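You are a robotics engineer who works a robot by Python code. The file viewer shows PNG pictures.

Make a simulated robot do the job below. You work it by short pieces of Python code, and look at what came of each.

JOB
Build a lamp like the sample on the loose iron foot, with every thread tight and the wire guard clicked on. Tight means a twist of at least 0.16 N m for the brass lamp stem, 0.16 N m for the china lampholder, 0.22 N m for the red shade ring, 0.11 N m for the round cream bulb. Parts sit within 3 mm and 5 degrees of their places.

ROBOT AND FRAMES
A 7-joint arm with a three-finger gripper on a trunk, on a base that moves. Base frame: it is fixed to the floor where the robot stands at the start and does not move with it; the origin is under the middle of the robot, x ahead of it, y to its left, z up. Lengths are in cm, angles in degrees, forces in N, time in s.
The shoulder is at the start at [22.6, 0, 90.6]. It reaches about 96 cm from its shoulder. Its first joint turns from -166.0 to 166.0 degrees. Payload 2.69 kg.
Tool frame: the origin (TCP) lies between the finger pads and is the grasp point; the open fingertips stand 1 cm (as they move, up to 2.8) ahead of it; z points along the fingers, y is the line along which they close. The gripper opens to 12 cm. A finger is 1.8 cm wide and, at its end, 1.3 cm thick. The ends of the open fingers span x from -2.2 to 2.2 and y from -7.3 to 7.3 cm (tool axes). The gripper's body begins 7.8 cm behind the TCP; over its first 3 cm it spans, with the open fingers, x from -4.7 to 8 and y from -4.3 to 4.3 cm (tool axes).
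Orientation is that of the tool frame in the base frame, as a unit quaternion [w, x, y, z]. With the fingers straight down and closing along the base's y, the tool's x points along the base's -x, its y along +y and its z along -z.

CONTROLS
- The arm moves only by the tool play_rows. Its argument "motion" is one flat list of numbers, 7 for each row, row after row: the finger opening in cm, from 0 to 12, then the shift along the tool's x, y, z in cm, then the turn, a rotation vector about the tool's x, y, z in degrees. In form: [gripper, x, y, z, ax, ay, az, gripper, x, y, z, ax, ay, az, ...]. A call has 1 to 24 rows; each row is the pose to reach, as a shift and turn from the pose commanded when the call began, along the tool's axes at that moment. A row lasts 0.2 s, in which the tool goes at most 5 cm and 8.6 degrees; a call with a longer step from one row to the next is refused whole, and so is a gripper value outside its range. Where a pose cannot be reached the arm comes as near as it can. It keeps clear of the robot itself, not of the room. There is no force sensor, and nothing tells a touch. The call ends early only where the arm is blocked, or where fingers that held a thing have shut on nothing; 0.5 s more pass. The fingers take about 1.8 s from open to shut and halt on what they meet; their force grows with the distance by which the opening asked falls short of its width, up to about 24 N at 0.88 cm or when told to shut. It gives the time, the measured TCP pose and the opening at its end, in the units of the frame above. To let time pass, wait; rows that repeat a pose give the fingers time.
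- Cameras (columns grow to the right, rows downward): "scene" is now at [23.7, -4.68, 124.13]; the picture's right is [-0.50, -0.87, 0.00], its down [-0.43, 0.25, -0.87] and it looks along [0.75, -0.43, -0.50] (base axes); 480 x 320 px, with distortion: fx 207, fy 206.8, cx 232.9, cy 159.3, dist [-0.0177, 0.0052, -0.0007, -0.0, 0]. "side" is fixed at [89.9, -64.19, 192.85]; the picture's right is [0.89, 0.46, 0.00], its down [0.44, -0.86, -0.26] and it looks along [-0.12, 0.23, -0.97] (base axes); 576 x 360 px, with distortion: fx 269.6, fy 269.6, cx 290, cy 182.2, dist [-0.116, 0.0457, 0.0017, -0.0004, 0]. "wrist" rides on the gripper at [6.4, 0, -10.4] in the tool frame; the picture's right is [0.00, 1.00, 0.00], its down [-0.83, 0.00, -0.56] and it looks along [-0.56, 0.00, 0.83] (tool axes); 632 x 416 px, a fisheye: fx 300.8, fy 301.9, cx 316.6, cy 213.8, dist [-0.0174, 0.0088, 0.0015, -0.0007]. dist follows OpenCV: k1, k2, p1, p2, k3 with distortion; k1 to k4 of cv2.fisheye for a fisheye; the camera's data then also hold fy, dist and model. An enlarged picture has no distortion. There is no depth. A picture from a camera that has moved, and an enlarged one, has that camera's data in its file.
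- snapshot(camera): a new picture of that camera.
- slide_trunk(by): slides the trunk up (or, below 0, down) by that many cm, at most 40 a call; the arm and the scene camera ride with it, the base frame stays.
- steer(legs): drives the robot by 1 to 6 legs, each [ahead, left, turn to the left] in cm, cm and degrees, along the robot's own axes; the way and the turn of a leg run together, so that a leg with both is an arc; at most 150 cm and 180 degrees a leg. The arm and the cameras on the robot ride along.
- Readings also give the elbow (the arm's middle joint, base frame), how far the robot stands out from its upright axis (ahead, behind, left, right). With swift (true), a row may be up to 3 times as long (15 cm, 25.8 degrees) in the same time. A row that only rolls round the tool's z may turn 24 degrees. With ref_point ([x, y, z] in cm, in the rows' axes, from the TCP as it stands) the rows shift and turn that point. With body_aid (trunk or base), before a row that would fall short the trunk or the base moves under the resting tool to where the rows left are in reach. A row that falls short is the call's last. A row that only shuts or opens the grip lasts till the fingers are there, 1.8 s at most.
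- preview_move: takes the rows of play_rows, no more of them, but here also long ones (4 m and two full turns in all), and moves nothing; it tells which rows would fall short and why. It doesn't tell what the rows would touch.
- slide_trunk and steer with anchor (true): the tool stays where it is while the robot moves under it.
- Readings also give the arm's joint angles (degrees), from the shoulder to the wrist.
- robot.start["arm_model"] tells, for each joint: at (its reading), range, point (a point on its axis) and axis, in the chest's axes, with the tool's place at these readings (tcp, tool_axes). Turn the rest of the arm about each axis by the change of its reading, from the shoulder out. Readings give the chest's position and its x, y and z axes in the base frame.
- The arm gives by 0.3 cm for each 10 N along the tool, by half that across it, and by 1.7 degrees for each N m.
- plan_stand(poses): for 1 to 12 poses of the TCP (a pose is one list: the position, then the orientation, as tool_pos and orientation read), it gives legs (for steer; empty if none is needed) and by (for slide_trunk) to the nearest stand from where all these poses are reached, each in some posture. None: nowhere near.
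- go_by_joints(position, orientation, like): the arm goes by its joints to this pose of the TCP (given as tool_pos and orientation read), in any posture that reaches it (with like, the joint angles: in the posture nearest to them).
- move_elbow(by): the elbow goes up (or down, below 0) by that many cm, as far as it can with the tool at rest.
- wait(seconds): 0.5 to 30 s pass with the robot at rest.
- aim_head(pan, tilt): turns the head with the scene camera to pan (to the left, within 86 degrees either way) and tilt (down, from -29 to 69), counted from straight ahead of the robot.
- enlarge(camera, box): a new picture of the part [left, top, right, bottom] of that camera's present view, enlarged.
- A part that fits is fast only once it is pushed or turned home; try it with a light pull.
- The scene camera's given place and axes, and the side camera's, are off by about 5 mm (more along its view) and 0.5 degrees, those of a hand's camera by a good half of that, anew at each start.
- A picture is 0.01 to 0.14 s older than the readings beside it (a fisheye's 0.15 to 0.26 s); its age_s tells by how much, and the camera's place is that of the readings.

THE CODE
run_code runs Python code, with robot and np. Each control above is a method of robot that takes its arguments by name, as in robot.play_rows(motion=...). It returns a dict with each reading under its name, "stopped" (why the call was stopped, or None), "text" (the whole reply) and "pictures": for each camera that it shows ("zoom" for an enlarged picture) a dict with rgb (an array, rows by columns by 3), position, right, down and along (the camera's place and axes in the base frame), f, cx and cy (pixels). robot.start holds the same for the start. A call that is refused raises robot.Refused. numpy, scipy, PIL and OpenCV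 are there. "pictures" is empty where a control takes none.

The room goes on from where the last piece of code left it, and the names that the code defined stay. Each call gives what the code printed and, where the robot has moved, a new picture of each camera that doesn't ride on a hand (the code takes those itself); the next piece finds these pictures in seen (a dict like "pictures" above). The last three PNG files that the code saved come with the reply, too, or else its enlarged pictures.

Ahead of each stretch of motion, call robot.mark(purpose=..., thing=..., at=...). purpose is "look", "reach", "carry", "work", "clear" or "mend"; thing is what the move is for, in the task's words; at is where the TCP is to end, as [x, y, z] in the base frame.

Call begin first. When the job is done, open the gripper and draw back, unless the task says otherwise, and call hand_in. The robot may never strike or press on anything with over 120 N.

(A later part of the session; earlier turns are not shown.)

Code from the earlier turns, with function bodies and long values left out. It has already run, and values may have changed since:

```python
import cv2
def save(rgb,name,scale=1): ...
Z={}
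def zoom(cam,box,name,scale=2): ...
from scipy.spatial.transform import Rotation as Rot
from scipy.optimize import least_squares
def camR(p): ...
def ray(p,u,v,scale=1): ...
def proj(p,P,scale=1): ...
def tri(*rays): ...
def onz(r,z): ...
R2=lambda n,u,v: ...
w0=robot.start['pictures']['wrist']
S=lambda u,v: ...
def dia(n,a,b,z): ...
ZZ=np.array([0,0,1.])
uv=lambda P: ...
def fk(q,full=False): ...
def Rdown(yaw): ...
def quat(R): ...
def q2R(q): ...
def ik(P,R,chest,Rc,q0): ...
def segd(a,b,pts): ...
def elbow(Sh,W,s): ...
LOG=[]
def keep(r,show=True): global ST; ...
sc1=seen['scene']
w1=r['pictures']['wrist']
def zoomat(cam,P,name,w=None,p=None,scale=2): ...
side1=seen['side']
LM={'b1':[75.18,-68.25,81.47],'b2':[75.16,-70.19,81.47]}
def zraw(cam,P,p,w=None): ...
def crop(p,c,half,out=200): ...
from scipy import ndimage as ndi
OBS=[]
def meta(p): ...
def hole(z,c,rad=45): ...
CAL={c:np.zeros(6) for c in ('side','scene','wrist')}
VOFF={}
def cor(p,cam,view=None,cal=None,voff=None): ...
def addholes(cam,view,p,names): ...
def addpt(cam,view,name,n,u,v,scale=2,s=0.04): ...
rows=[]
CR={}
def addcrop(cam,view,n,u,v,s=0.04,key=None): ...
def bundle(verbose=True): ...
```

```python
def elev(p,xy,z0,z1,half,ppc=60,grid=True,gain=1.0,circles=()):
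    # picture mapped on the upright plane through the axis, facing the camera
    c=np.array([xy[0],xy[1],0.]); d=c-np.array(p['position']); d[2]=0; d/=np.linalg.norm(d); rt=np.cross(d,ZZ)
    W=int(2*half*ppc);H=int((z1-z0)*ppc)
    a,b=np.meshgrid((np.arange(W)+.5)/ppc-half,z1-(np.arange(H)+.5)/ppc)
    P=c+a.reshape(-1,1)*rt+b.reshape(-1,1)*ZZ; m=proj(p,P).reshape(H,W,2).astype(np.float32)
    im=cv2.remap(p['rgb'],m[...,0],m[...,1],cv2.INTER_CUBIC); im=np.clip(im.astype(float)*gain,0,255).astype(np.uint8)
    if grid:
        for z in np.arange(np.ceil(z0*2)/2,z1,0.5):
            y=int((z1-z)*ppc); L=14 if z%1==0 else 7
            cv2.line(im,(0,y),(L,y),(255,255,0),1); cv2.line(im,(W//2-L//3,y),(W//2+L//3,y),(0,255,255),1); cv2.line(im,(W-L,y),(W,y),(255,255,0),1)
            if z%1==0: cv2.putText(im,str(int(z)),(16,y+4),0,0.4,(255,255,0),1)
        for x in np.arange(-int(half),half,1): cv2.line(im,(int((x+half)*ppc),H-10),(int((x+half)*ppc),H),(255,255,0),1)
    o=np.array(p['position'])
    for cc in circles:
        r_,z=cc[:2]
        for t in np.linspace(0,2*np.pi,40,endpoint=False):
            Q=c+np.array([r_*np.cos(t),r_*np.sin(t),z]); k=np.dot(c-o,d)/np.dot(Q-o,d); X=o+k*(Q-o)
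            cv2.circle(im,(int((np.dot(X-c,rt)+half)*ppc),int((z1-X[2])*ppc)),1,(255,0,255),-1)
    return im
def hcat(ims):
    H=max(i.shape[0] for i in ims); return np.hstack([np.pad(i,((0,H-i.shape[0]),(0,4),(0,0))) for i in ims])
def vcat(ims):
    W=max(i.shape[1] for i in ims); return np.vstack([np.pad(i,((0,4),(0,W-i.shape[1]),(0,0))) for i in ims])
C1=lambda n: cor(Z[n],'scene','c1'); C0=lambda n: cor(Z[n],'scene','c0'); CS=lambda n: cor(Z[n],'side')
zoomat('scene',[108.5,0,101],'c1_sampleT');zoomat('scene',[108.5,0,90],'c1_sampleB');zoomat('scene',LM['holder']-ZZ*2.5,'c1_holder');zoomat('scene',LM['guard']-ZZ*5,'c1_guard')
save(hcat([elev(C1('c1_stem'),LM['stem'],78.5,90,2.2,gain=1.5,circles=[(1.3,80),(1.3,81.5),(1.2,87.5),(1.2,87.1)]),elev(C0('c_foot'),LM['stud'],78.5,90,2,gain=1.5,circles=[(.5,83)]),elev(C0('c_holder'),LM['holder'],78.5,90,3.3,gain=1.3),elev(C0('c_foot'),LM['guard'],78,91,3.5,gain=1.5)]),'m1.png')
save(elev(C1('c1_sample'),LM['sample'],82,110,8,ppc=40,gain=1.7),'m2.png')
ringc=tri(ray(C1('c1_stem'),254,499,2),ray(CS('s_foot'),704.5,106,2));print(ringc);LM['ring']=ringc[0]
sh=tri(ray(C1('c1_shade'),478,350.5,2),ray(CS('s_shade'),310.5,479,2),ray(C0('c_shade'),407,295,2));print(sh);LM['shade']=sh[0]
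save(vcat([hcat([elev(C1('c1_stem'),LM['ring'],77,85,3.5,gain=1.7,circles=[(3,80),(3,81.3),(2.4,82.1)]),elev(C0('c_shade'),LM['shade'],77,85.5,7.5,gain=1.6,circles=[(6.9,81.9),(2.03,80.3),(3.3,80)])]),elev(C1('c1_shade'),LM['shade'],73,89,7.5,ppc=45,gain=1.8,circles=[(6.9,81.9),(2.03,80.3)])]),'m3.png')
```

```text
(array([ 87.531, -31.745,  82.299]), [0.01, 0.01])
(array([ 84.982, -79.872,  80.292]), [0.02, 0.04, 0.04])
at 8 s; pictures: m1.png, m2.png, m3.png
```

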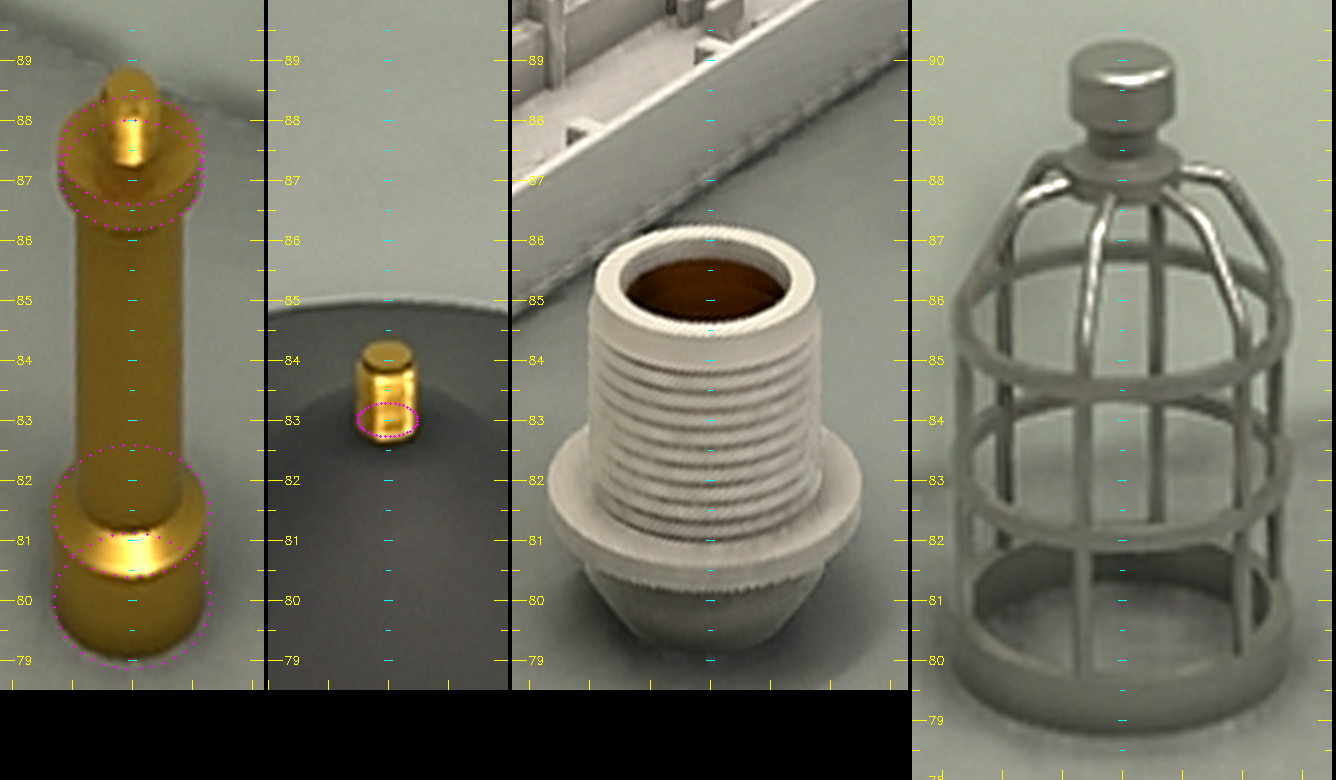

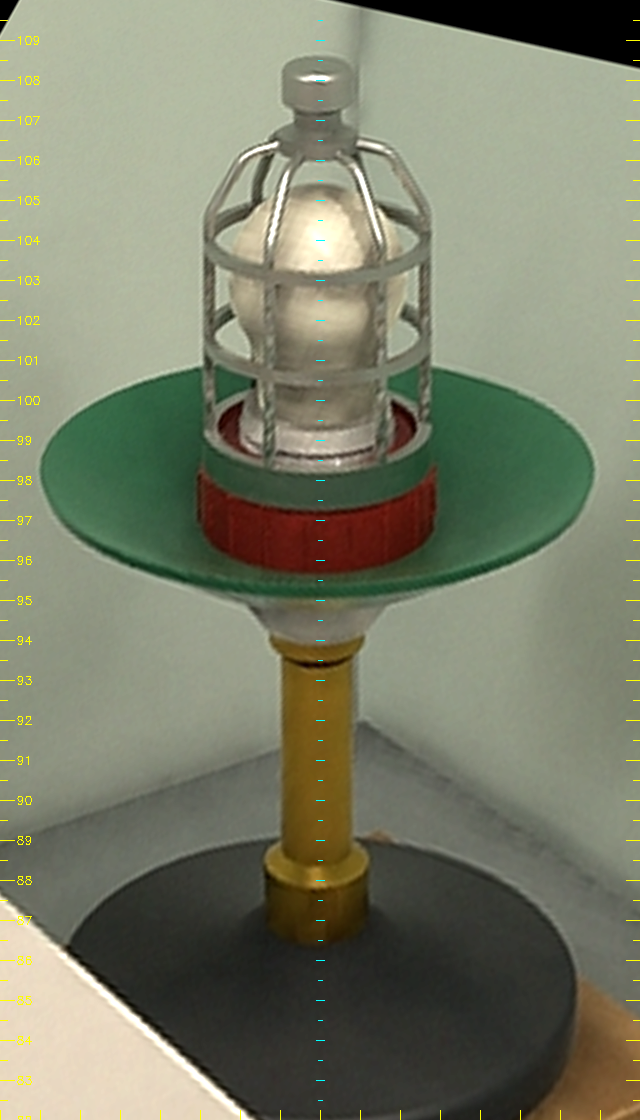

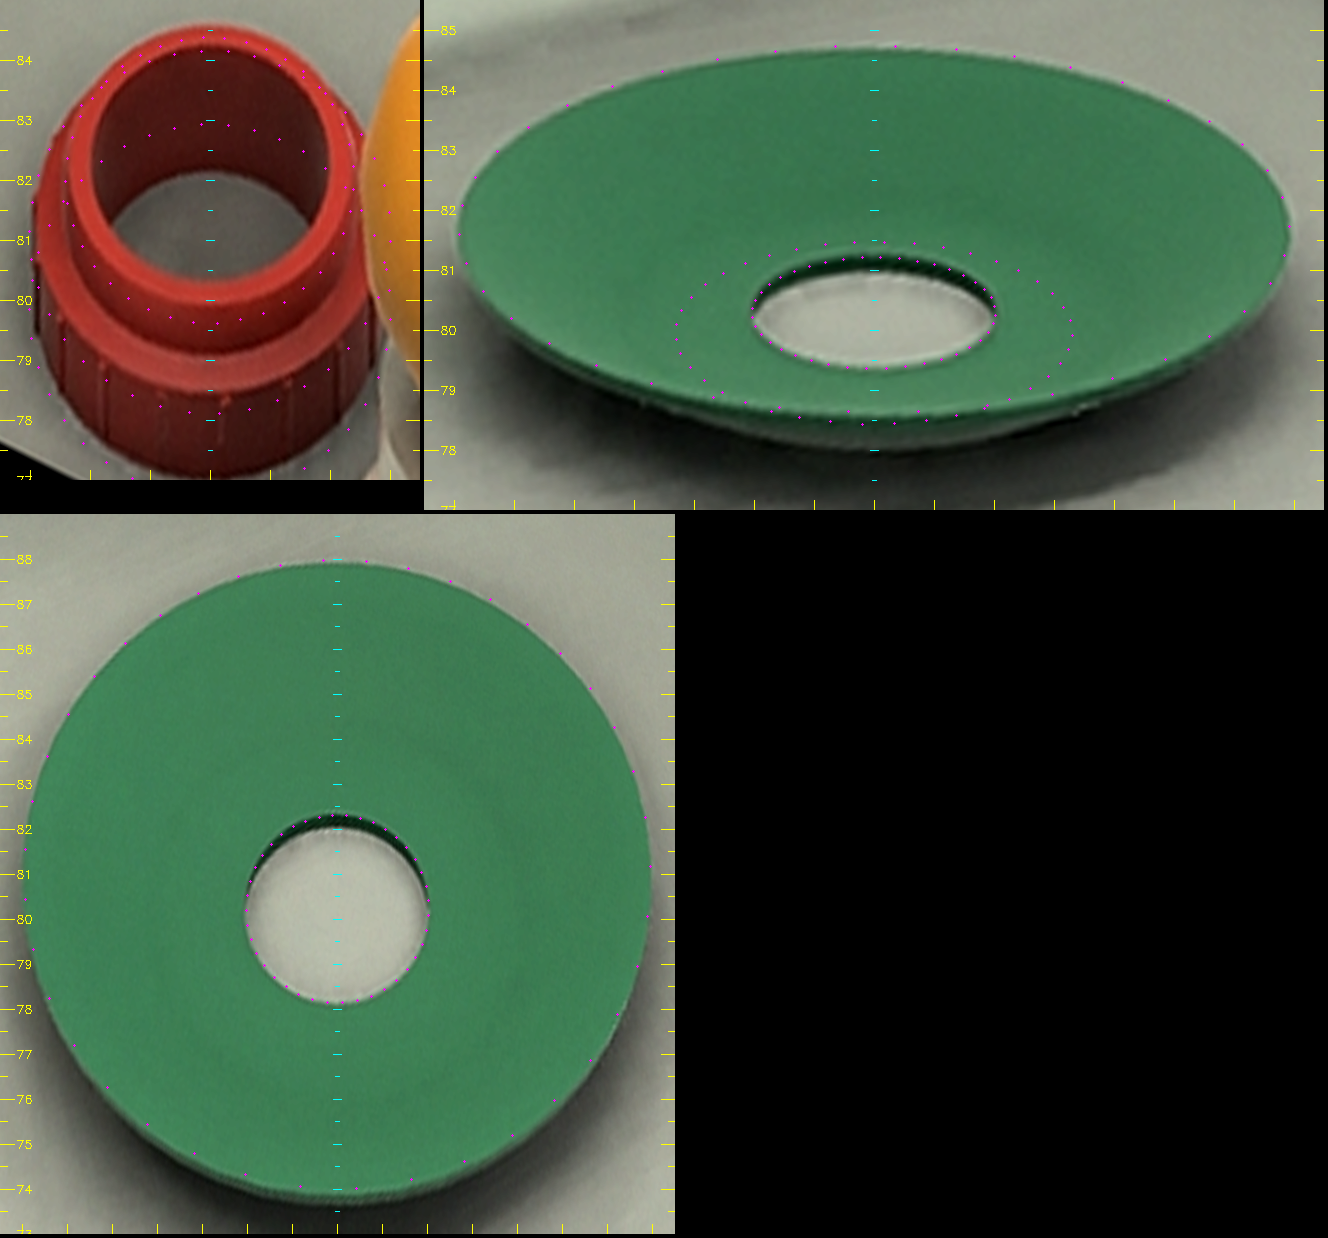

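```python
def toolcam(p,use_cal=True):
    a=np.radians(33.8)
    q=dict(p); q['position']=np.array([6.4,0,-10.4]); q['right']=np.array([0,1.,0]); q['down']=np.array([-np.cos(a),0,-np.sin(a)]); q['along']=np.array([-np.sin(a),0,np.cos(a)])
    return cor(q,'wrist') if use_cal else q
def ony(r,y):
    o,d=r; return o+d*(y-o[1])/d[1]
for st,p in ((robot.start,w0),(ST,w1)):
    R=q2R(st['orientation']); print(R.T@(p['position']-np.array(st['tool_pos'])),np.round(R.T@camR(p),4).T.tolist())
zoom('wrist',[50,150,210,310],'fL',1); zoom('wrist',[420,130,600,310],'fR',1)
save(hcat([Z['fL']['rgb'],Z['fR']['rgb']]),'f.png')
for uc in (False,True):
    t=toolcam(w1,uc)
    print([ony(ray(t,u,v,2),-5.985).round(2).tolist() for u,v in [(350,347),(366,420),(272,560),(232,487)]])
    print([ony(ray(t,u,v,2),5.985).round(2).tolist() for u,v in [(928,292),(912,364),(1026,505),(1062,420),(901,402),(886,463),(970,609),(1003,548)]])
```

```text
[  6.279  -0.141 -10.305] [[0.0041, 1.0, -0.0012], [-0.8331, 0.0028, -0.5532], [-0.5532, 0.0033, 0.8331]]
[  6.389  -0.138 -10.405] [[0.0046, 1.0, -0.0028], [-0.8336, 0.0023, -0.5522], [-0.5522, 0.0049, 0.8337]]
[[1.36, -5.98, 0.19], [-0.41, -5.98, 0.09], [-0.13, -5.98, -4.55], [1.5, -5.98, -4.66]]
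[[2.59, 5.98, 0.25], [0.92, 5.98, 0.26], [1.13, 5.98, -4.63], [2.67, 5.98, -4.63], [-0.08, 5.98, 0.33], [-1.72, 5.98, 0.25], [-1.36, 5.98, -4.57], [0.18, 5.98, -4.58]]
[[1.27, -5.98, 0.55], [-0.51, -5.98, 0.44], [-0.21, -5.98, -4.23], [1.42, -5.98, -4.33]]
[[2.52, 5.98, 0.5], [0.86, 5.98, 0.5], [1.06, 5.98, -4.35], [2.6, 5.98, -4.35], [-0.14, 5.98, 0.57], [-1.78, 5.98, 0.5], [-1.43, 5.98, -4.29], [0.11, 5.98, -4.31]]
at 8 s; pictures: fL.png, fR.png, f.png
```

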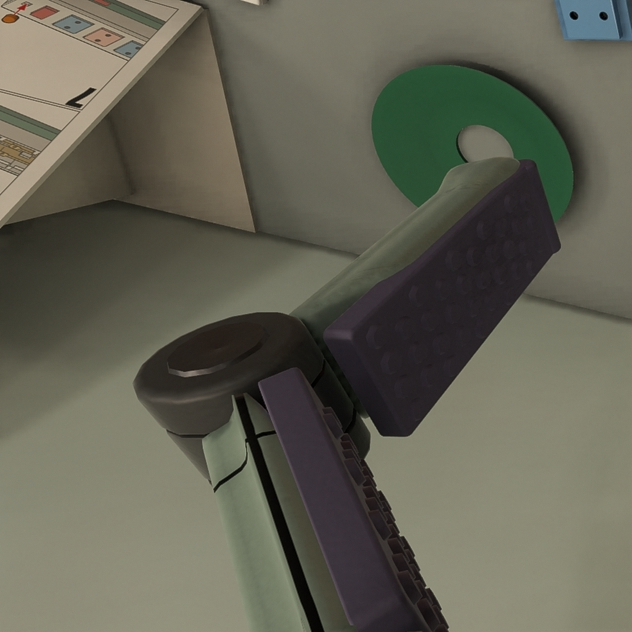

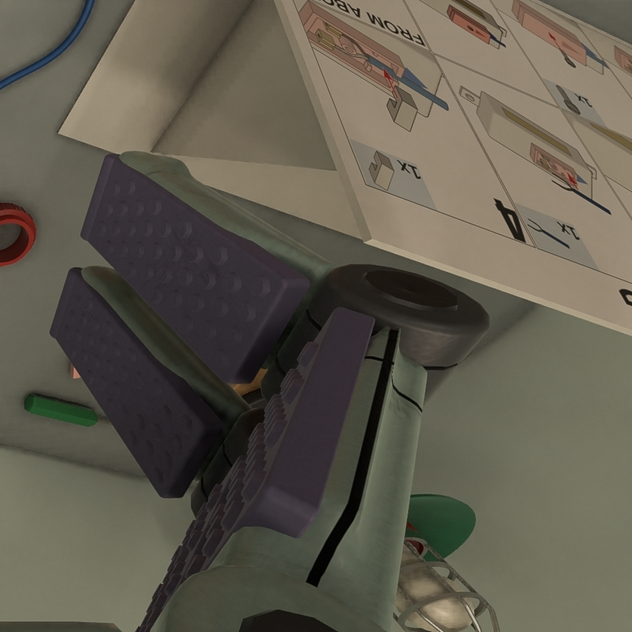

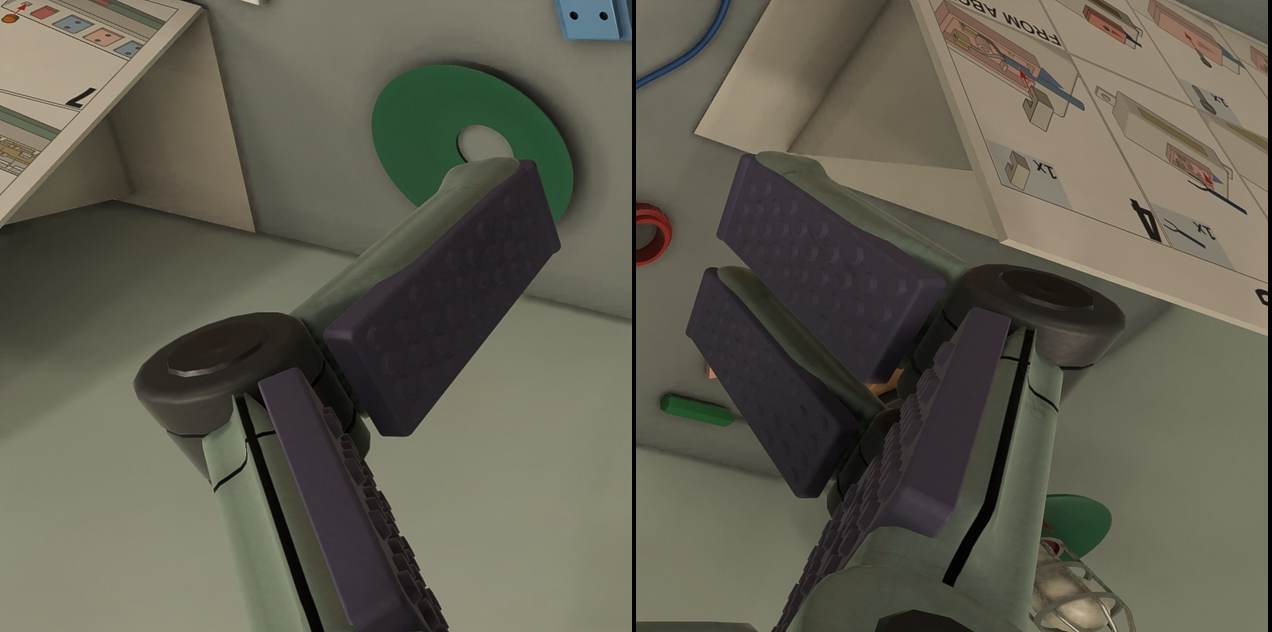

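```python
zoom('scene',[130,0,300,125],'c1_hand')
def planeview(p,O,ax,ay,xr,yr,ppc=60,gain=1.5,step=1):
    W=int((xr[1]-xr[0])*ppc);H=int((yr[1]-yr[0])*ppc)
    a,b=np.meshgrid((np.arange(W)+.5)/ppc+xr[0],(np.arange(H)+.5)/ppc+yr[0])
    P=np.array(O)+a.reshape(-1,1)*np.array(ax)+b.reshape(-1,1)*np.array(ay); m=proj(p,P).reshape(H,W,2).astype(np.float32)
    im=cv2.remap(p['rgb'],m[...,0],m[...,1],cv2.INTER_CUBIC); im=np.clip(im.astype(float)*gain,0,255).astype(np.uint8)
    if step:
      for x in np.arange(np.ceil(xr[0]),xr[1],step):
        cv2.putText(im,'%g'%x,(int((x-xr[0])*ppc)-6,12),0,0.4,(255,255,0),1)
        for y in np.arange(np.ceil(yr[0]),yr[1],step): cv2.drawMarker(im,(int((x-xr[0])*ppc),int((y-yr[0])*ppc)),(0,255,255),0,5,1)
      for y in np.arange(np.ceil(yr[0]),yr[1],step): cv2.putText(im,'%g'%y,(2,int((y-yr[0])*ppc)+4),0,0.4,(255,255,0),1)
    return im
R=q2R(ST['orientation'])
save(planeview(C1('c1_hand'),np.array(ST['tool_pos'])+R[:,0]*0.9,R[:,1],R[:,2],(-10,10),(-12,4)),'hand.png')
```

```text
at 8 s; pictures: c1_hand.png, hand.png
```

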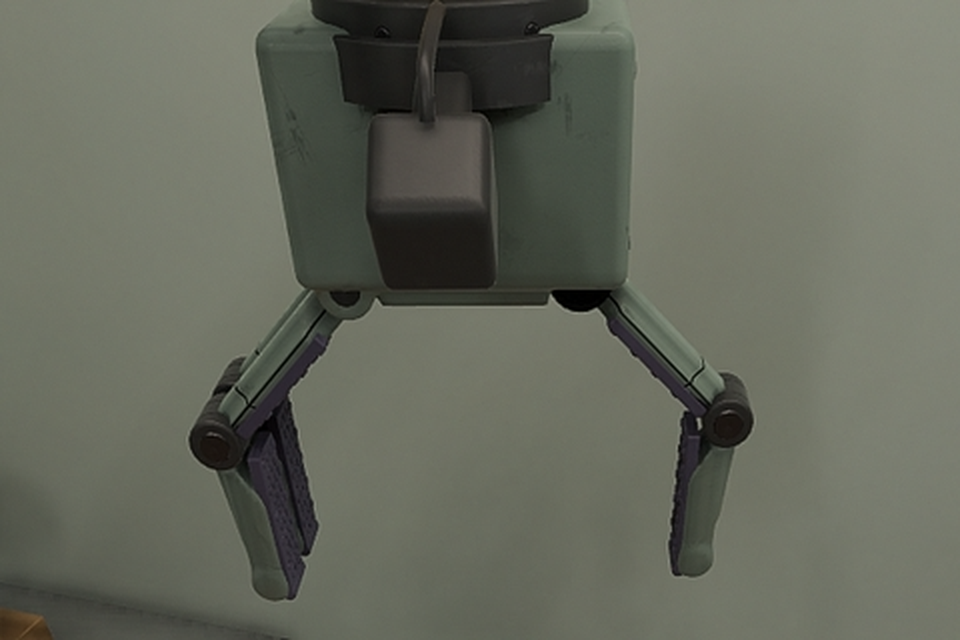

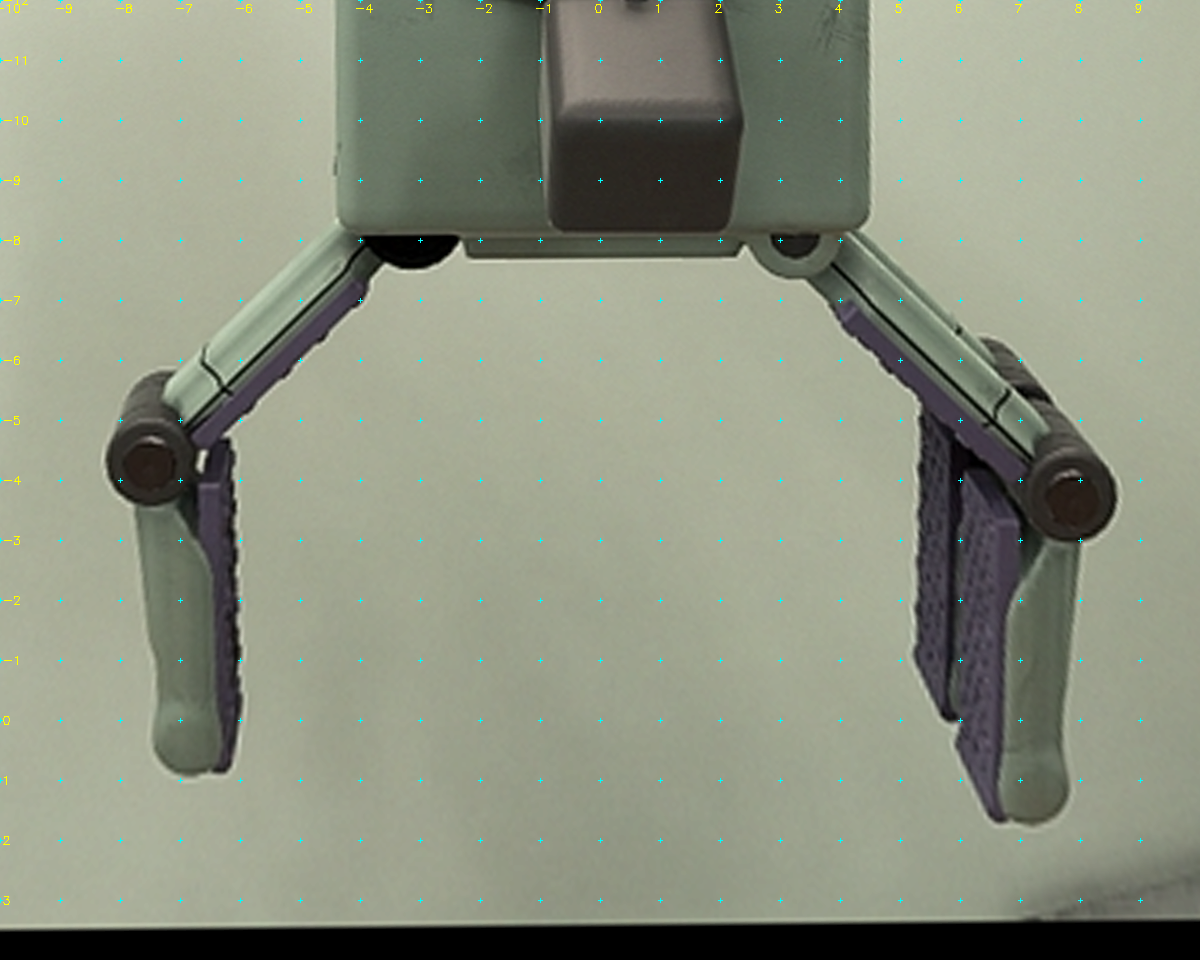

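```python
from scipy.interpolate import PchipInterpolator
CMD=[np.array(ST['tool_pos'],float),q2R(ST['orientation']),12.0]
def tipz(w): return 1.0+np.sqrt(6.08**2-(w/2-1.65)**2)-4.25
def rows_of(poses):
    P0,R0,_=CMD; m=[]; prev=np.zeros(3)
    for P,R,g in poses:
        d=R0.T@(np.array(P)-P0); rv=Rot.from_matrix(R0.T@R).as_rotvec(); a=np.linalg.norm(rv)
        if a>1e-6:
            rv=min([rv/a*(a+2*np.pi*k) for k in (-1,0,1)],key=lambda c:np.linalg.norm(c-prev))
        prev=rv; m+=[float(g)]+[float(x) for x in d]+[float(x) for x in np.degrees(rv)]
    return m
def play(poses,show=True,**kw):
    for i in range(0,len(poses),24):
        ch=poses[i:i+24]; r=robot.play_rows(motion=rows_of(ch),**kw)
        CMD[:]=[np.array(ch[-1][0],float),ch[-1][1],ch[-1][2]]; keep(r,False)
        e=np.array(r['tool_pos'])-CMD[0]; er=np.degrees(Rot.from_matrix(q2R(r['orientation'])@CMD[1].T).as_rotvec()); r['err']=e; r['rerr']=er; r['cmd']=list(CMD)
        if show: print('t',r['time_s'],'pos',r['tool_pos'],'err',e.round(2),'rot err',er.round(2),'open',r['opening'],'J',r['joint angles'],'elbow',r['elbow'],'chest z',r['chest position'][2],r['stopped'] or '')
        if r['stopped']: print(r['text']); raise RuntimeError('stopped')
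    return r
def Rtool(yaw,tx=0,ty=0): return Rdown(yaw)@Rot.from_rotvec(np.radians([tx,ty,0])).as_matrix()
def path(wps,step=4.0,rstep=8.0,ease=True,nmin=2):
    # wps: rows [x,y,z,yaw,tx,ty,grip]; smooth curve through them
    W=np.array(wps,float); cost=lambda D: np.maximum(np.linalg.norm(D[:,:3],axis=1)/step,np.linalg.norm(D[:,3:6],axis=1)/rstep)
    s=np.r_[0,np.cumsum(np.maximum(cost(np.diff(W,axis=0)),1e-3))]; D=PchipInterpolator(s,W)(np.linspace(0,s[-1],600))
    c=np.r_[0,np.cumsum(np.maximum(cost(np.diff(D,axis=0)),1e-7))]
    n=max(nmin,int(np.ceil(c[-1])))
    while True:
        w=np.ones(n)
        if ease: w=np.minimum(1,np.minimum((np.arange(n)+1)/2.2,(n-np.arange(n))/3.0))
        if w.max()/w.sum()*c[-1]<=1.0: break
        n+=1
    t=np.cumsum(w)/w.sum()*c[-1]; X=np.array([np.interp(t,c,D[:,k]) for k in range(7)]).T
    return [(x[:3],Rtool(*x[3:6]),float(np.clip(x[6],0,12))) for x in X]
YAW=180.0
def here(tx=0,ty=0): return list(CMD[0])+[YAW,tx,ty,CMD[2]]
sx,sy=LM['stem'][:2]
ps=path([here(),[sx-6,sy-2,105,245,0,0,7.5],[sx,sy,95,260,0,0,6.5]]); print(len(ps))
print(robot.preview_move(motion=rows_of(ps))['text'])
robot.mark(purpose='reach',thing='brass lamp stem',at=[float(sx),float(sy),88.6])
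r=play(ps); YAW=260; print(r['text'], r['pictures'].keys())
w2=robot.snapshot(camera='wrist')['pictures']['wrist']; Z['w2']=w2; save(w2['rgb'],'w2.png',2)
```

```text
13
every row is in reach
t 11.1 pos [100.56, -40.38, 94.93] err [-0.    0.06 -0.07] rot err [0.1  0.24 0.02] open 6.48 J [-41.5, 107.7, 94.0, 58.6, 72.8, 96.1, 82.7] elbow [65.84, -33.04, 113.65] chest z 103.15 
time_s: 11.1
tool_pos: [100.56, -40.38, 94.93]
orientation: [-0.001, -0.643, 0.766, 0.002]
opening: 6.48
joint angles: [-41.5, 107.7, 94.0, 58.6, 72.8, 96.1, 82.7]
elbow: [65.84, -33.04, 113.65]
joints allow a turn about the tool's z of: [90.0, -260.0]
trunk travel left (down, up): [-60.8, 0.5]
robot x, y, heading: [15.23, -53.02, 0.4]
stands out: [91.0, 30.6, 30.6, 30.6]
chest position: [27.58, -53.44, 103.15]
chest axes: [[1.0, 0.0029, 0.0002], [-0.0029, 1.0, 0.0], [-0.0002, 0.0, 1.0]]
head pan, tilt: [-0.1, 45.0] dict_keys([])
at 11 s; pictures: scene, side, w2.png
```

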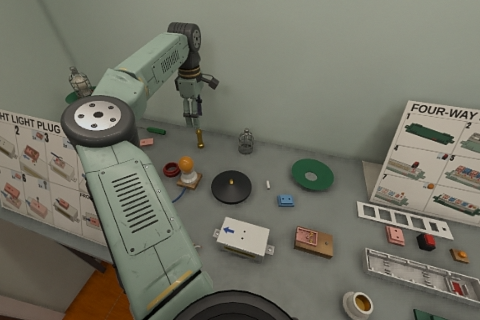

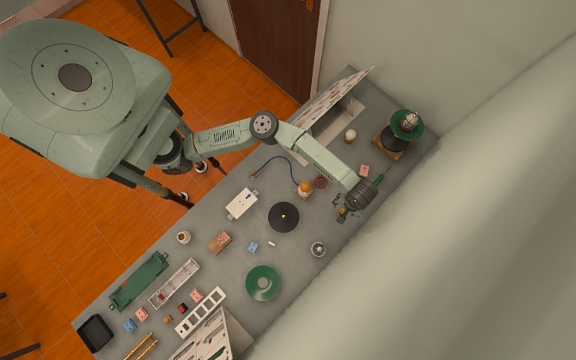

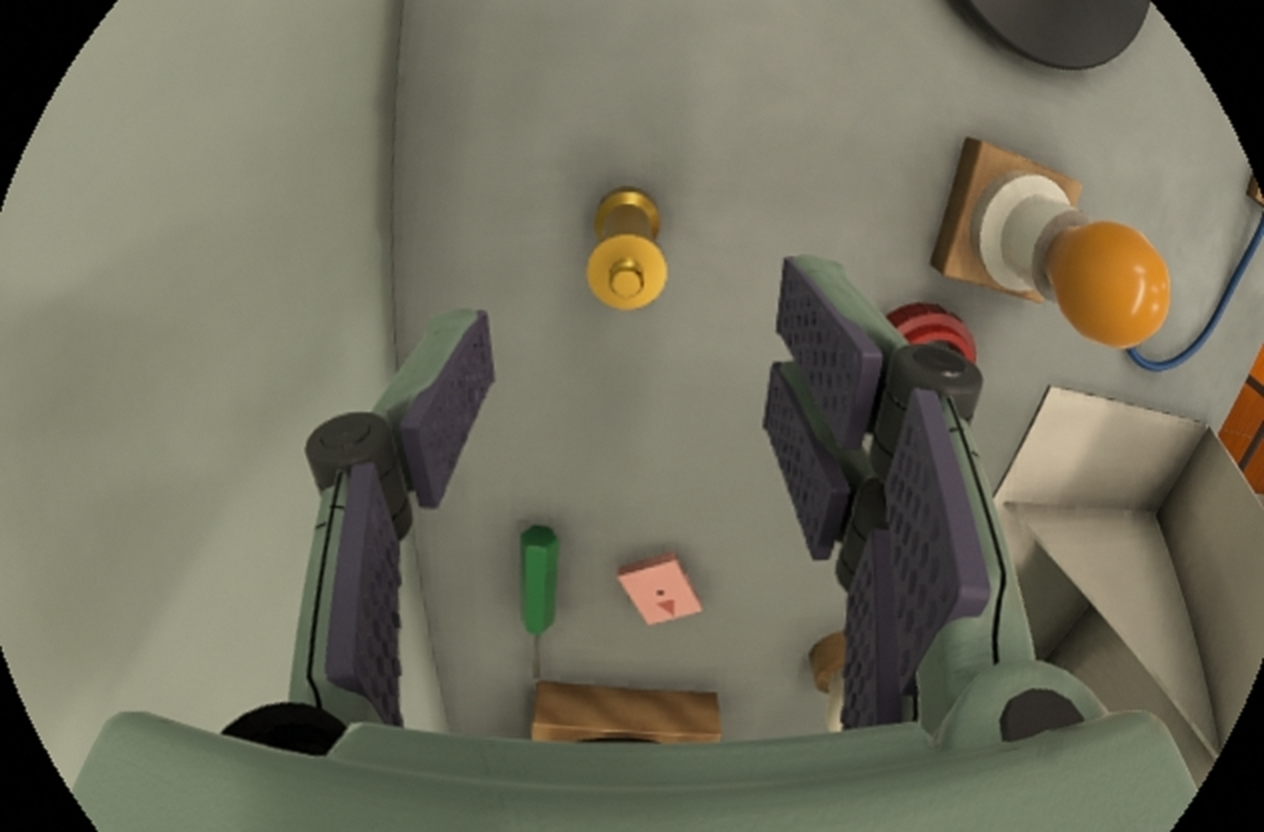

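```python
WS=[(robot.start,w0),(LOG[2],w1),(ST,w2)]
def wtool():
    Ps=[q2R(s['orientation']).T@(p['position']-np.array(s['tool_pos'])) for s,p in WS]
    Rs=Rot.from_matrix([q2R(s['orientation']).T@camR(p) for s,p in WS])
    return np.mean(Ps,0),Rs.mean().as_matrix(),np.array(Ps),np.degrees((Rs.mean().inv()*Rs).as_rotvec())
print(wtool())
def toolcam(p,use_cal=True):
    P,R,_,_=wtool(); q=dict(p); q['position']=P; q['right'],q['down'],q['along']=R.T
    return cor(q,'wrist') if use_cal else q
def camtool(p):
    # tool pose implied by the wrist camera's given pose
    P,R,_,_=wtool(); RT=Rot.from_matrix(camR(p)@R.T).as_matrix(); return np.array(p['position'])-RT@P,RT
addholes('wrist','w2',w2,['p0'])
def crops(cam,p,items,size=420):
    row=[]
    for n,hw in items:
        P=LM[n];z=zraw(cam,P,p,w=max(p['rgb'].shape[1]/6,2.6*hw*p['f']/np.linalg.norm(np.array(P)-p['position'])))
        if z is None: row.append(np.zeros((size,size,3),np.uint8)); continue
        half=hw*z['f']/np.dot(np.array(P)-z['position'],z['along'])
        im,M=crop(z,proj(cor(z,cam),P)[0],half,size); CR[cam,n]=(z,M); cv2.drawMarker(im,(size//2,size//2),(255,0,255),0,7,1); row.append(im)
    return np.hstack(row)
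save(crops('wrist',w2,[('stem',1.6)],600),'lm.png')
```

```text
(array([  6.384,  -0.12 , -10.326]), array([[ 0.004, -0.833, -0.554],
       [ 1.   ,  0.003,  0.003],
       [-0.001, -0.554,  0.833]]), array([[  6.279,  -0.141, -10.305],
       [  6.389,  -0.138, -10.405],
       [  6.485,  -0.083, -10.267]]), array([[ 0.04 ,  0.001, -0.001],
       [ 0.105,  0.093,  0.026],
       [-0.145, -0.095, -0.025]]))
w2 p0 0.32;
at 11 s; pictures: lm.png
```

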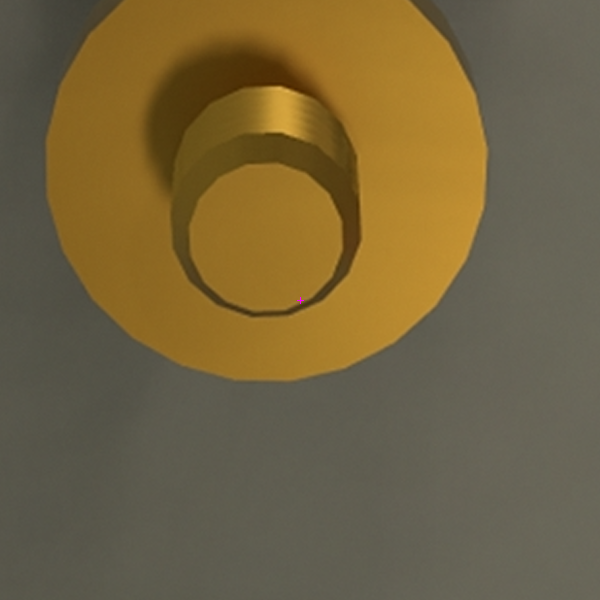

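```python
addcrop('wrist','w2','stem',265.5,237.5,s=0.02)
bundle()
zoom('wrist',[190,110,450,290],'f2',1)
t=toolcam(Z['f2']); w=ST['opening']; tz=tipz(w)
im=cv2.resize(Z['f2']['rgb'],None,fx=2,fy=2,interpolation=cv2.INTER_CUBIC); im=np.clip(im*1.6,0,255).astype(np.uint8)
pts=[[x,-w/2,tz] for x in (-.9,0,.9)]+[[x,w/2,tz] for x in (-2.2,-1.3,-.4,.4,1.3,2.2)]
for q in proj(t,pts,2): cv2.drawMarker(im,(int(q[0]),int(q[1])),(255,255,0),0,7,1)
print(proj(t,pts,2)); save(im,'f.png')
```

```text
side [ 0.096 -0.266 -0.569 -0.161 -0.265  0.202] +- [0.27 0.28 0.42 0.15 0.14 0.16]
scene [ 0.188 -0.389  0.109 -0.072 -0.114  0.29 ] +- [0.18 0.24 0.27 0.16 0.15 0.15]
wrist [-0.072 -0.002  0.502 -0.035  0.069  0.14 ] +- [0.11 0.15 0.21 0.17 0.14 0.17]
b1 [ 75.012 -68.408  81.59 ] +- [0.15 0.17 0.25]
b2 [ 75.004 -70.319  81.566] +- [0.16 0.17 0.25]
guard [ 98.939 -58.157  89.825] +- [0.14 0.15 0.25]
holder [ 47.738 -79.213  85.138] +- [0.23 0.22 0.27]
p0 [102.663 -18.803  81.077] +- [0.13 0.12 0.26]
p1 [ 62.8   -96.631  81.502] +- [0.24 0.28 0.28]
p2 [ 64.603 -97.202  81.52 ] +- [0.23 0.27 0.28]
sample [108.824  -0.058 108.126] +- [0.17 0.15 0.26]
stem [100.785 -40.578  88.376] +- [0.11 0.11 0.24]
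stud [ 80.421 -52.726  83.905] +- [0.12 0.13 0.24]
w1 [ 61.627 -55.599  84.058] +- [0.15 0.14 0.25]
w2 [ 63.441 -56.173  84.084] +- [0.15 0.14 0.25]
rms 0.016 []
[[329.358 601.896]
 [319.331 527.477]
 [308.552 447.475]
 [904.48  700.839]
 [914.691 633.646]
 [925.628 561.682]
 [936.023 493.284]
 [948.558 410.803]
 [962.084 321.796]]
at 11 s; pictures: f2.png, f.png
```

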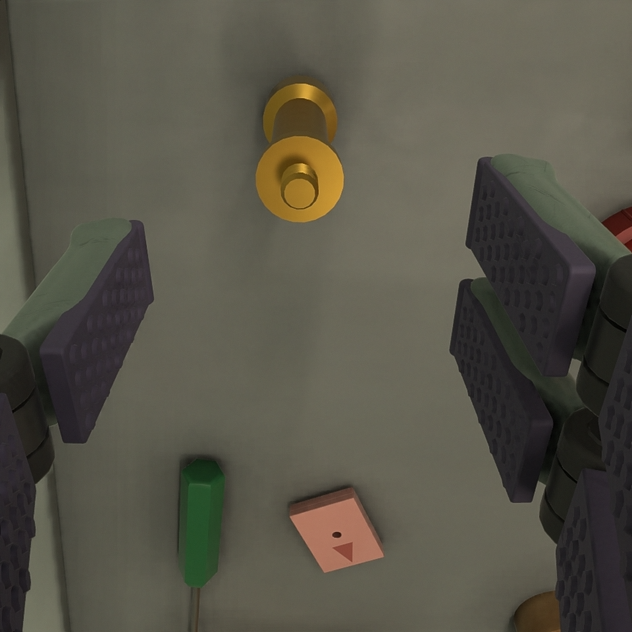

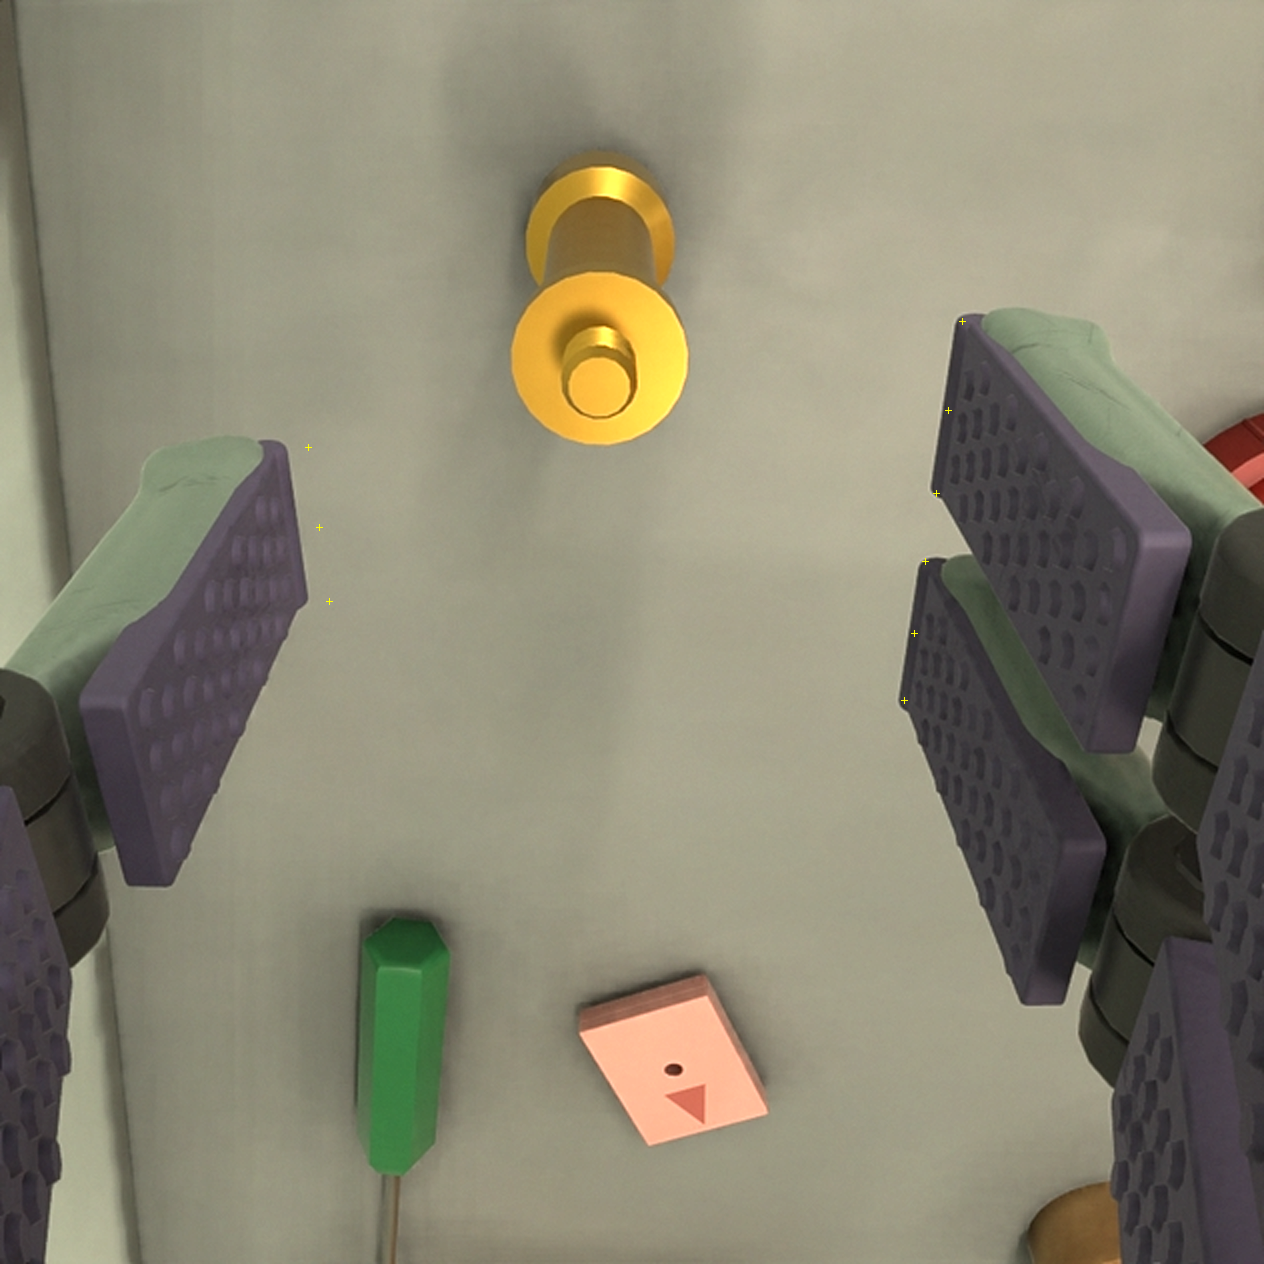

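```python
FIX={}
def bundle(verbose=True):
    names=sorted({o[3] for o in OBS}); views=sorted({o[1] for o in OBS if o[0]!='side'}); cams=['side','scene','wrist']
    x0=np.r_[np.concatenate([CAL[c] for c in cams]),np.concatenate([VOFF.get(v,np.zeros(6)) for v in views]),np.concatenate([np.array(FIX.get(n,LM.get(n)),float) for n in names])]
    nv=len(views); MM=[toolcam(o[2],False) if o[1]=='tool' else o[2] for o in OBS]
    Rs=np.array([camR(m) for m in MM]);Ps=np.array([m['position'] for m in MM])
    Dc=np.array([np.linalg.inv(camR(m))@ray(m,o[4],o[5])[1] for m,o in zip(MM,OBS)])
    ci=np.array([cams.index(o[0]) for o in OBS]);vi=np.array([views.index(o[1]) if o[0]!='side' else nv for o in OBS]);li=np.array([names.index(o[3]) for o in OBS]);sg=np.array([o[6] for o in OBS])
    pc=np.array([[.5,.5,.9,.5,.5,.5],[.5,.5,.9,.5,.5,.5],[.25,.25,.5,.3,.3,.3]])*0.8
    pv=np.array([[.05,.05,.05,.1,.1,.1] for v in views]); pl=np.array([0.01 if n in FIX else 20 for n in names])[:,None]
    def f(x):
        C=x[:18].reshape(3,6);Vv=np.vstack([x[18:18+6*nv].reshape(-1,6),np.zeros(6)]);L=x[18+6*nv:].reshape(-1,3)
        c=C[ci]+Vv[vi]; o=Ps+np.einsum('nij,nj->ni',Rs,c[:,:3]); d=np.einsum('nij,nj->ni',Rs,Rot.from_rotvec(np.radians(c[:,3:])).apply(Dc))
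        e=np.cross(L[li]-o,d)/sg[:,None]
        return np.r_[e.ravel(),(C/pc).ravel(),(Vv[:-1]/pv).ravel(),((L-x0[18+6*nv:].reshape(-1,3))/pl).ravel()]
    s=least_squares(f,x0,loss='soft_l1',f_scale=2.5); x=s.x
    sd=np.sqrt(np.diag(np.linalg.pinv(s.jac.T@s.jac)))
    for i,c in enumerate(cams):
        CAL[c]=x[6*i:6*i+6]
        if verbose: print(c,CAL[c],'+-',np.round(sd[6*i:6*i+6],2))
    for i,v in enumerate(views): VOFF[v]=x[18+6*i:24+6*i]
    for i,n in enumerate(names):
        k=18+6*nv+3*i; LM[n]=x[k:k+3]
        if verbose and len(n)>2 and n not in FIX: print(n,LM[n],'+-',np.round(sd[k:k+3],2))
    e=np.linalg.norm(f(x)[:3*len(OBS)].reshape(-1,3),axis=1)*sg
    print('rms',np.sqrt(np.mean(e**2)).round(3),[(o[1],o[3],round(float(a),2)) for o,a in zip(OBS,e) if a>0.08])
for n,P,(u,v) in [('F1',[0,-w/2-.04,tz],(297,526)),('F2',[-1.3,w/2+.04,tz],(909,636)),('F3',[1.3,w/2+.04,tz],(943,409))]:
    FIX[n]=np.array(P); addpt('wrist','tool','f2',n,u,v,s=0.06)
bundle(); print(toolcam(w2)['position'], VOFF)
```

```text
side [ 0.17  -0.327 -0.179 -0.172 -0.296  0.199] +- [0.26 0.27 0.29 0.15 0.14 0.14]
scene [ 0.082 -0.368  0.317 -0.107 -0.091  0.254] +- [0.15 0.21 0.2  0.16 0.13 0.15]
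wrist [ 0.037 -0.015  0.666 -0.     0.07   0.119] +- [0.07 0.07 0.13 0.17 0.14 0.16]
guard [ 98.867 -58.036  89.757] +- [0.11 0.1  0.18]
holder [ 47.82  -79.047  85.129] +- [0.18 0.17 0.21]
sample [108.718  -0.098 107.97 ] +- [0.15 0.14 0.18]
stem [100.7   -40.509  88.306] +- [0.08 0.08 0.17]
stud [ 80.401 -52.628  83.864] +- [0.1  0.09 0.17]
rms 0.016 []
[ 6.028 -0.082 -9.763] {'c0': array([-0.004,  0.003,  0.009, -0.006, -0.027,  0.011]), 'c1': array([ 0.005, -0.009, -0.007, -0.001,  0.022,  0.004]), 'w1': array([-0.015, -0.021,  0.004,  0.03 , -0.017,  0.031]), 'w2': array([-0.003,  0.018,  0.002, -0.029,  0.008, -0.01 ]), 'tool': array([ 0.021,  0.001,  0.003, -0.001,  0.021, -0.001])}
at 11 s; pictures: none, as the robot has not moved
```

```python
def fkpose(r):
    T,RT=fk(r['joint angles']); Rc=np.array(r['chest axes']).T; return np.array(r['chest position'])+Rc@T,Rot.from_matrix(Rc@RT).as_matrix()
def look(name,savepic=True):
    p=robot.snapshot(camera='wrist')['pictures']['wrist']; Z[name]=p
    if WS[-1][0] is not ST: WS.append((ST,p))
    if savepic: save(p['rgb'],name+'.png',2)
    out=[]
    for n,(P,R) in (('cam',camtool(p)),('fk',fkpose(ST))): out.append('%s %s %s'%(n,(P-CMD[0]).round(2),np.degrees(Rot.from_matrix(R@CMD[1].T).as_rotvec()).round(2)))
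    print(name,' | '.join(out)); return p
look('w2',False)
def grip(g,n=1): return [(CMD[0].copy(),CMD[1],g)]*n
sx,sy=LM['stem'][:2]
ps=path([here(),[sx,sy,88.4,260,0,0,4.2]],step=2.5)
ps.append((ps[-1][0],ps[-1][1],4.2))
play(ps)
w3=look('w3'); save(crops('wrist',w3,[('stem',1.6)],600),'lm.png')
```

```text
w2 cam [-0.03 -0.01 -0.11] [ 0.23  0.12 -0.01] | fk [ 0.04 -0.06  0.03] [0.08 0.24 0.1 ]
t 12.5 pos [100.61, -40.41, 88.32] err [-0.09  0.1  -0.08] rot err [0.19 0.31 0.02] open 4.25 J [-42.7, 103.0, 96.5, 62.9, 75.5, 90.7, 80.8] elbow [65.61, -31.72, 110.87] chest z 103.15 
w3 cam [-0.09  0.01 -0.11] [0.24 0.33 0.1 ] | fk [-0.03 -0.18 -0.04] [ 0.16  0.43 -0.13]
at 13 s; pictures: scene, side, w3.png, lm.png
```

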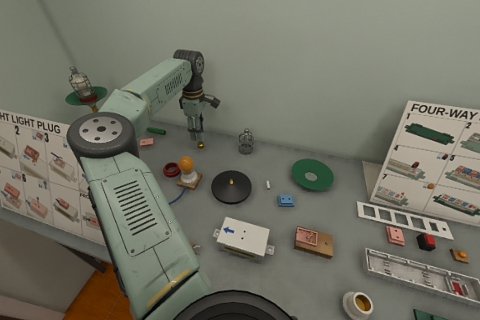

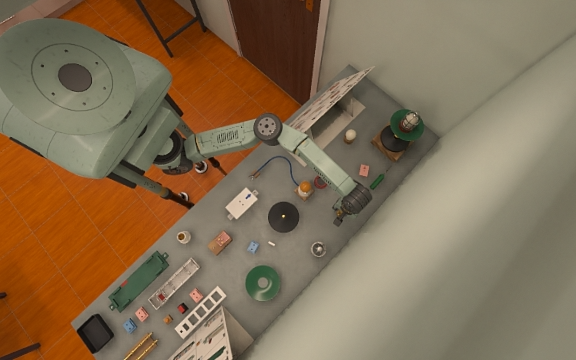

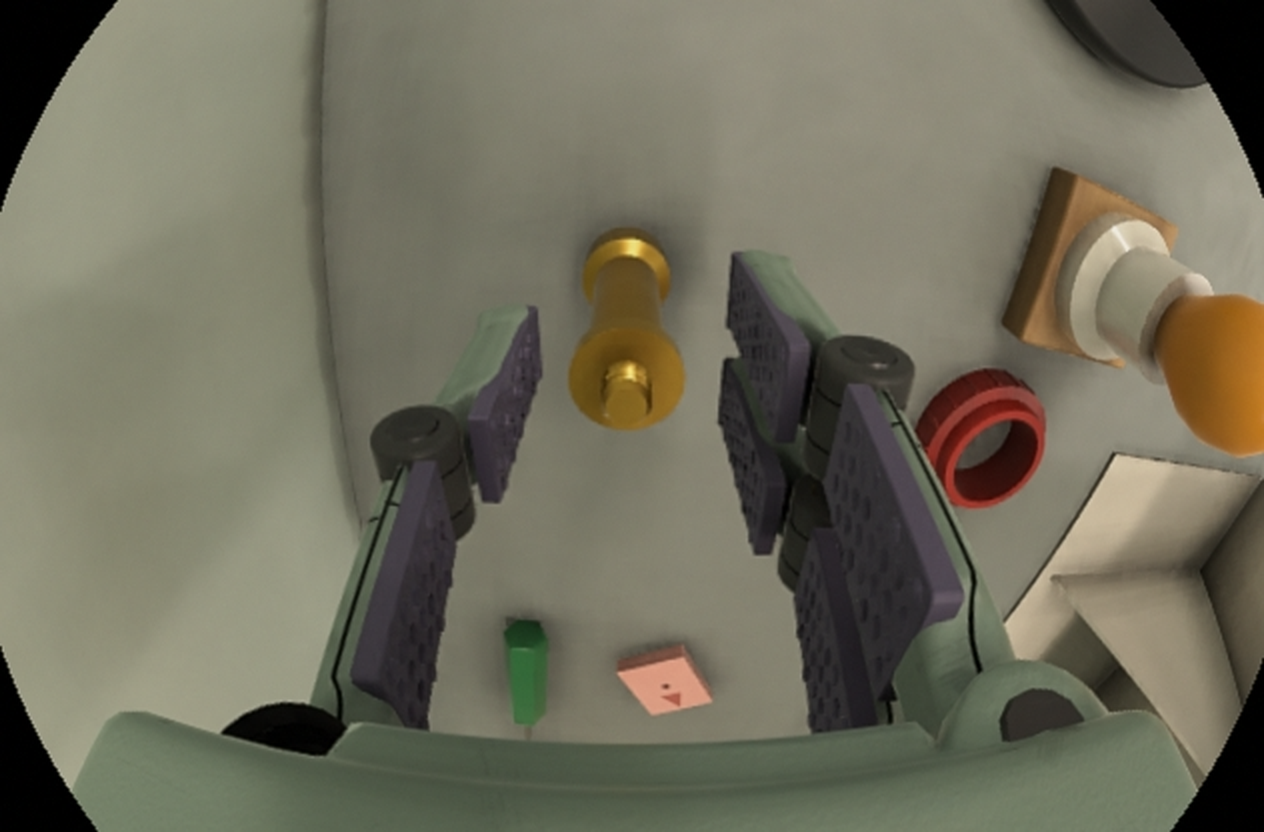

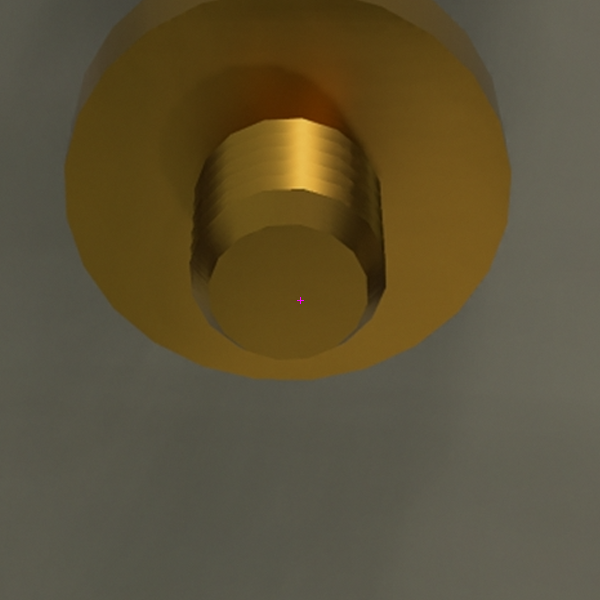

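```python
addcrop('wrist','w3','stem',288,291,s=0.02); addholes('wrist','w3',w3,['p0'])
LM['ring']=tri(ray(C1('c1_stem'),254,499,2),ray(CS('s_foot'),704.5,106,2))[0]
im1=crops('wrist',w3,[('ring',4)],600); CR['w3ring']=CR['wrist','ring']
bundle()
def rebias(dp,dr): CMD[0]=CMD[0]+np.array(dp); CMD[1]=Rot.from_rotvec(np.radians(dr)).as_matrix()@CMD[1]
rebias([-0.06,0,-0.07],[0.16,0.26,0.02])
sx,sy=LM['stem'][:2]; P=np.array([sx,sy,88.35])
play([(P,Rdown(260),3.3),(P,Rdown(260),0)])
w4=look('w4'); save(hcat([im1,crops('wrist',w4,[('stem',3.2)],600)]),'lm.png')
```

```text
w3 p0 0.03; 
side [ 0.244 -0.335 -0.197 -0.179 -0.33   0.194] +- [0.26 0.27 0.28 0.15 0.14 0.13]
scene [ 0.075 -0.397  0.312 -0.126 -0.087  0.234] +- [0.15 0.21 0.19 0.15 0.13 0.14]
wrist [0.047 0.015 0.67  0.026 0.039 0.112] +- [0.07 0.07 0.13 0.14 0.13 0.16]
guard [ 98.887 -58.035  89.752] +- [0.1  0.09 0.16]
holder [ 47.83  -79.06   85.147] +- [0.17 0.16 0.21]
sample [108.731  -0.082 107.954] +- [0.14 0.14 0.16]
stem [100.729 -40.503  88.284] +- [0.07 0.08 0.15]
stud [ 80.414 -52.631  83.863] +- [0.09 0.08 0.16]
rms 0.016 []
t 13.4 pos [100.74, -40.45, 88.33] err [ 0.01  0.05 -0.02] rot err [ 0.07 -0.09 -0.07] open 2.23 J [-43.0, 103.0, 96.4, 63.3, 75.7, 90.2, 80.6] elbow [65.41, -31.84, 110.58] chest z 103.15 
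w4 cam [-0.03  0.04 -0.  ] [ 0.24 -0.2   0.03] | fk [ 0.03 -0.11  0.  ] [ 0.14 -0.08 -0.04]
at 13 s; pictures: scene, side, w4.png, lm.png
```

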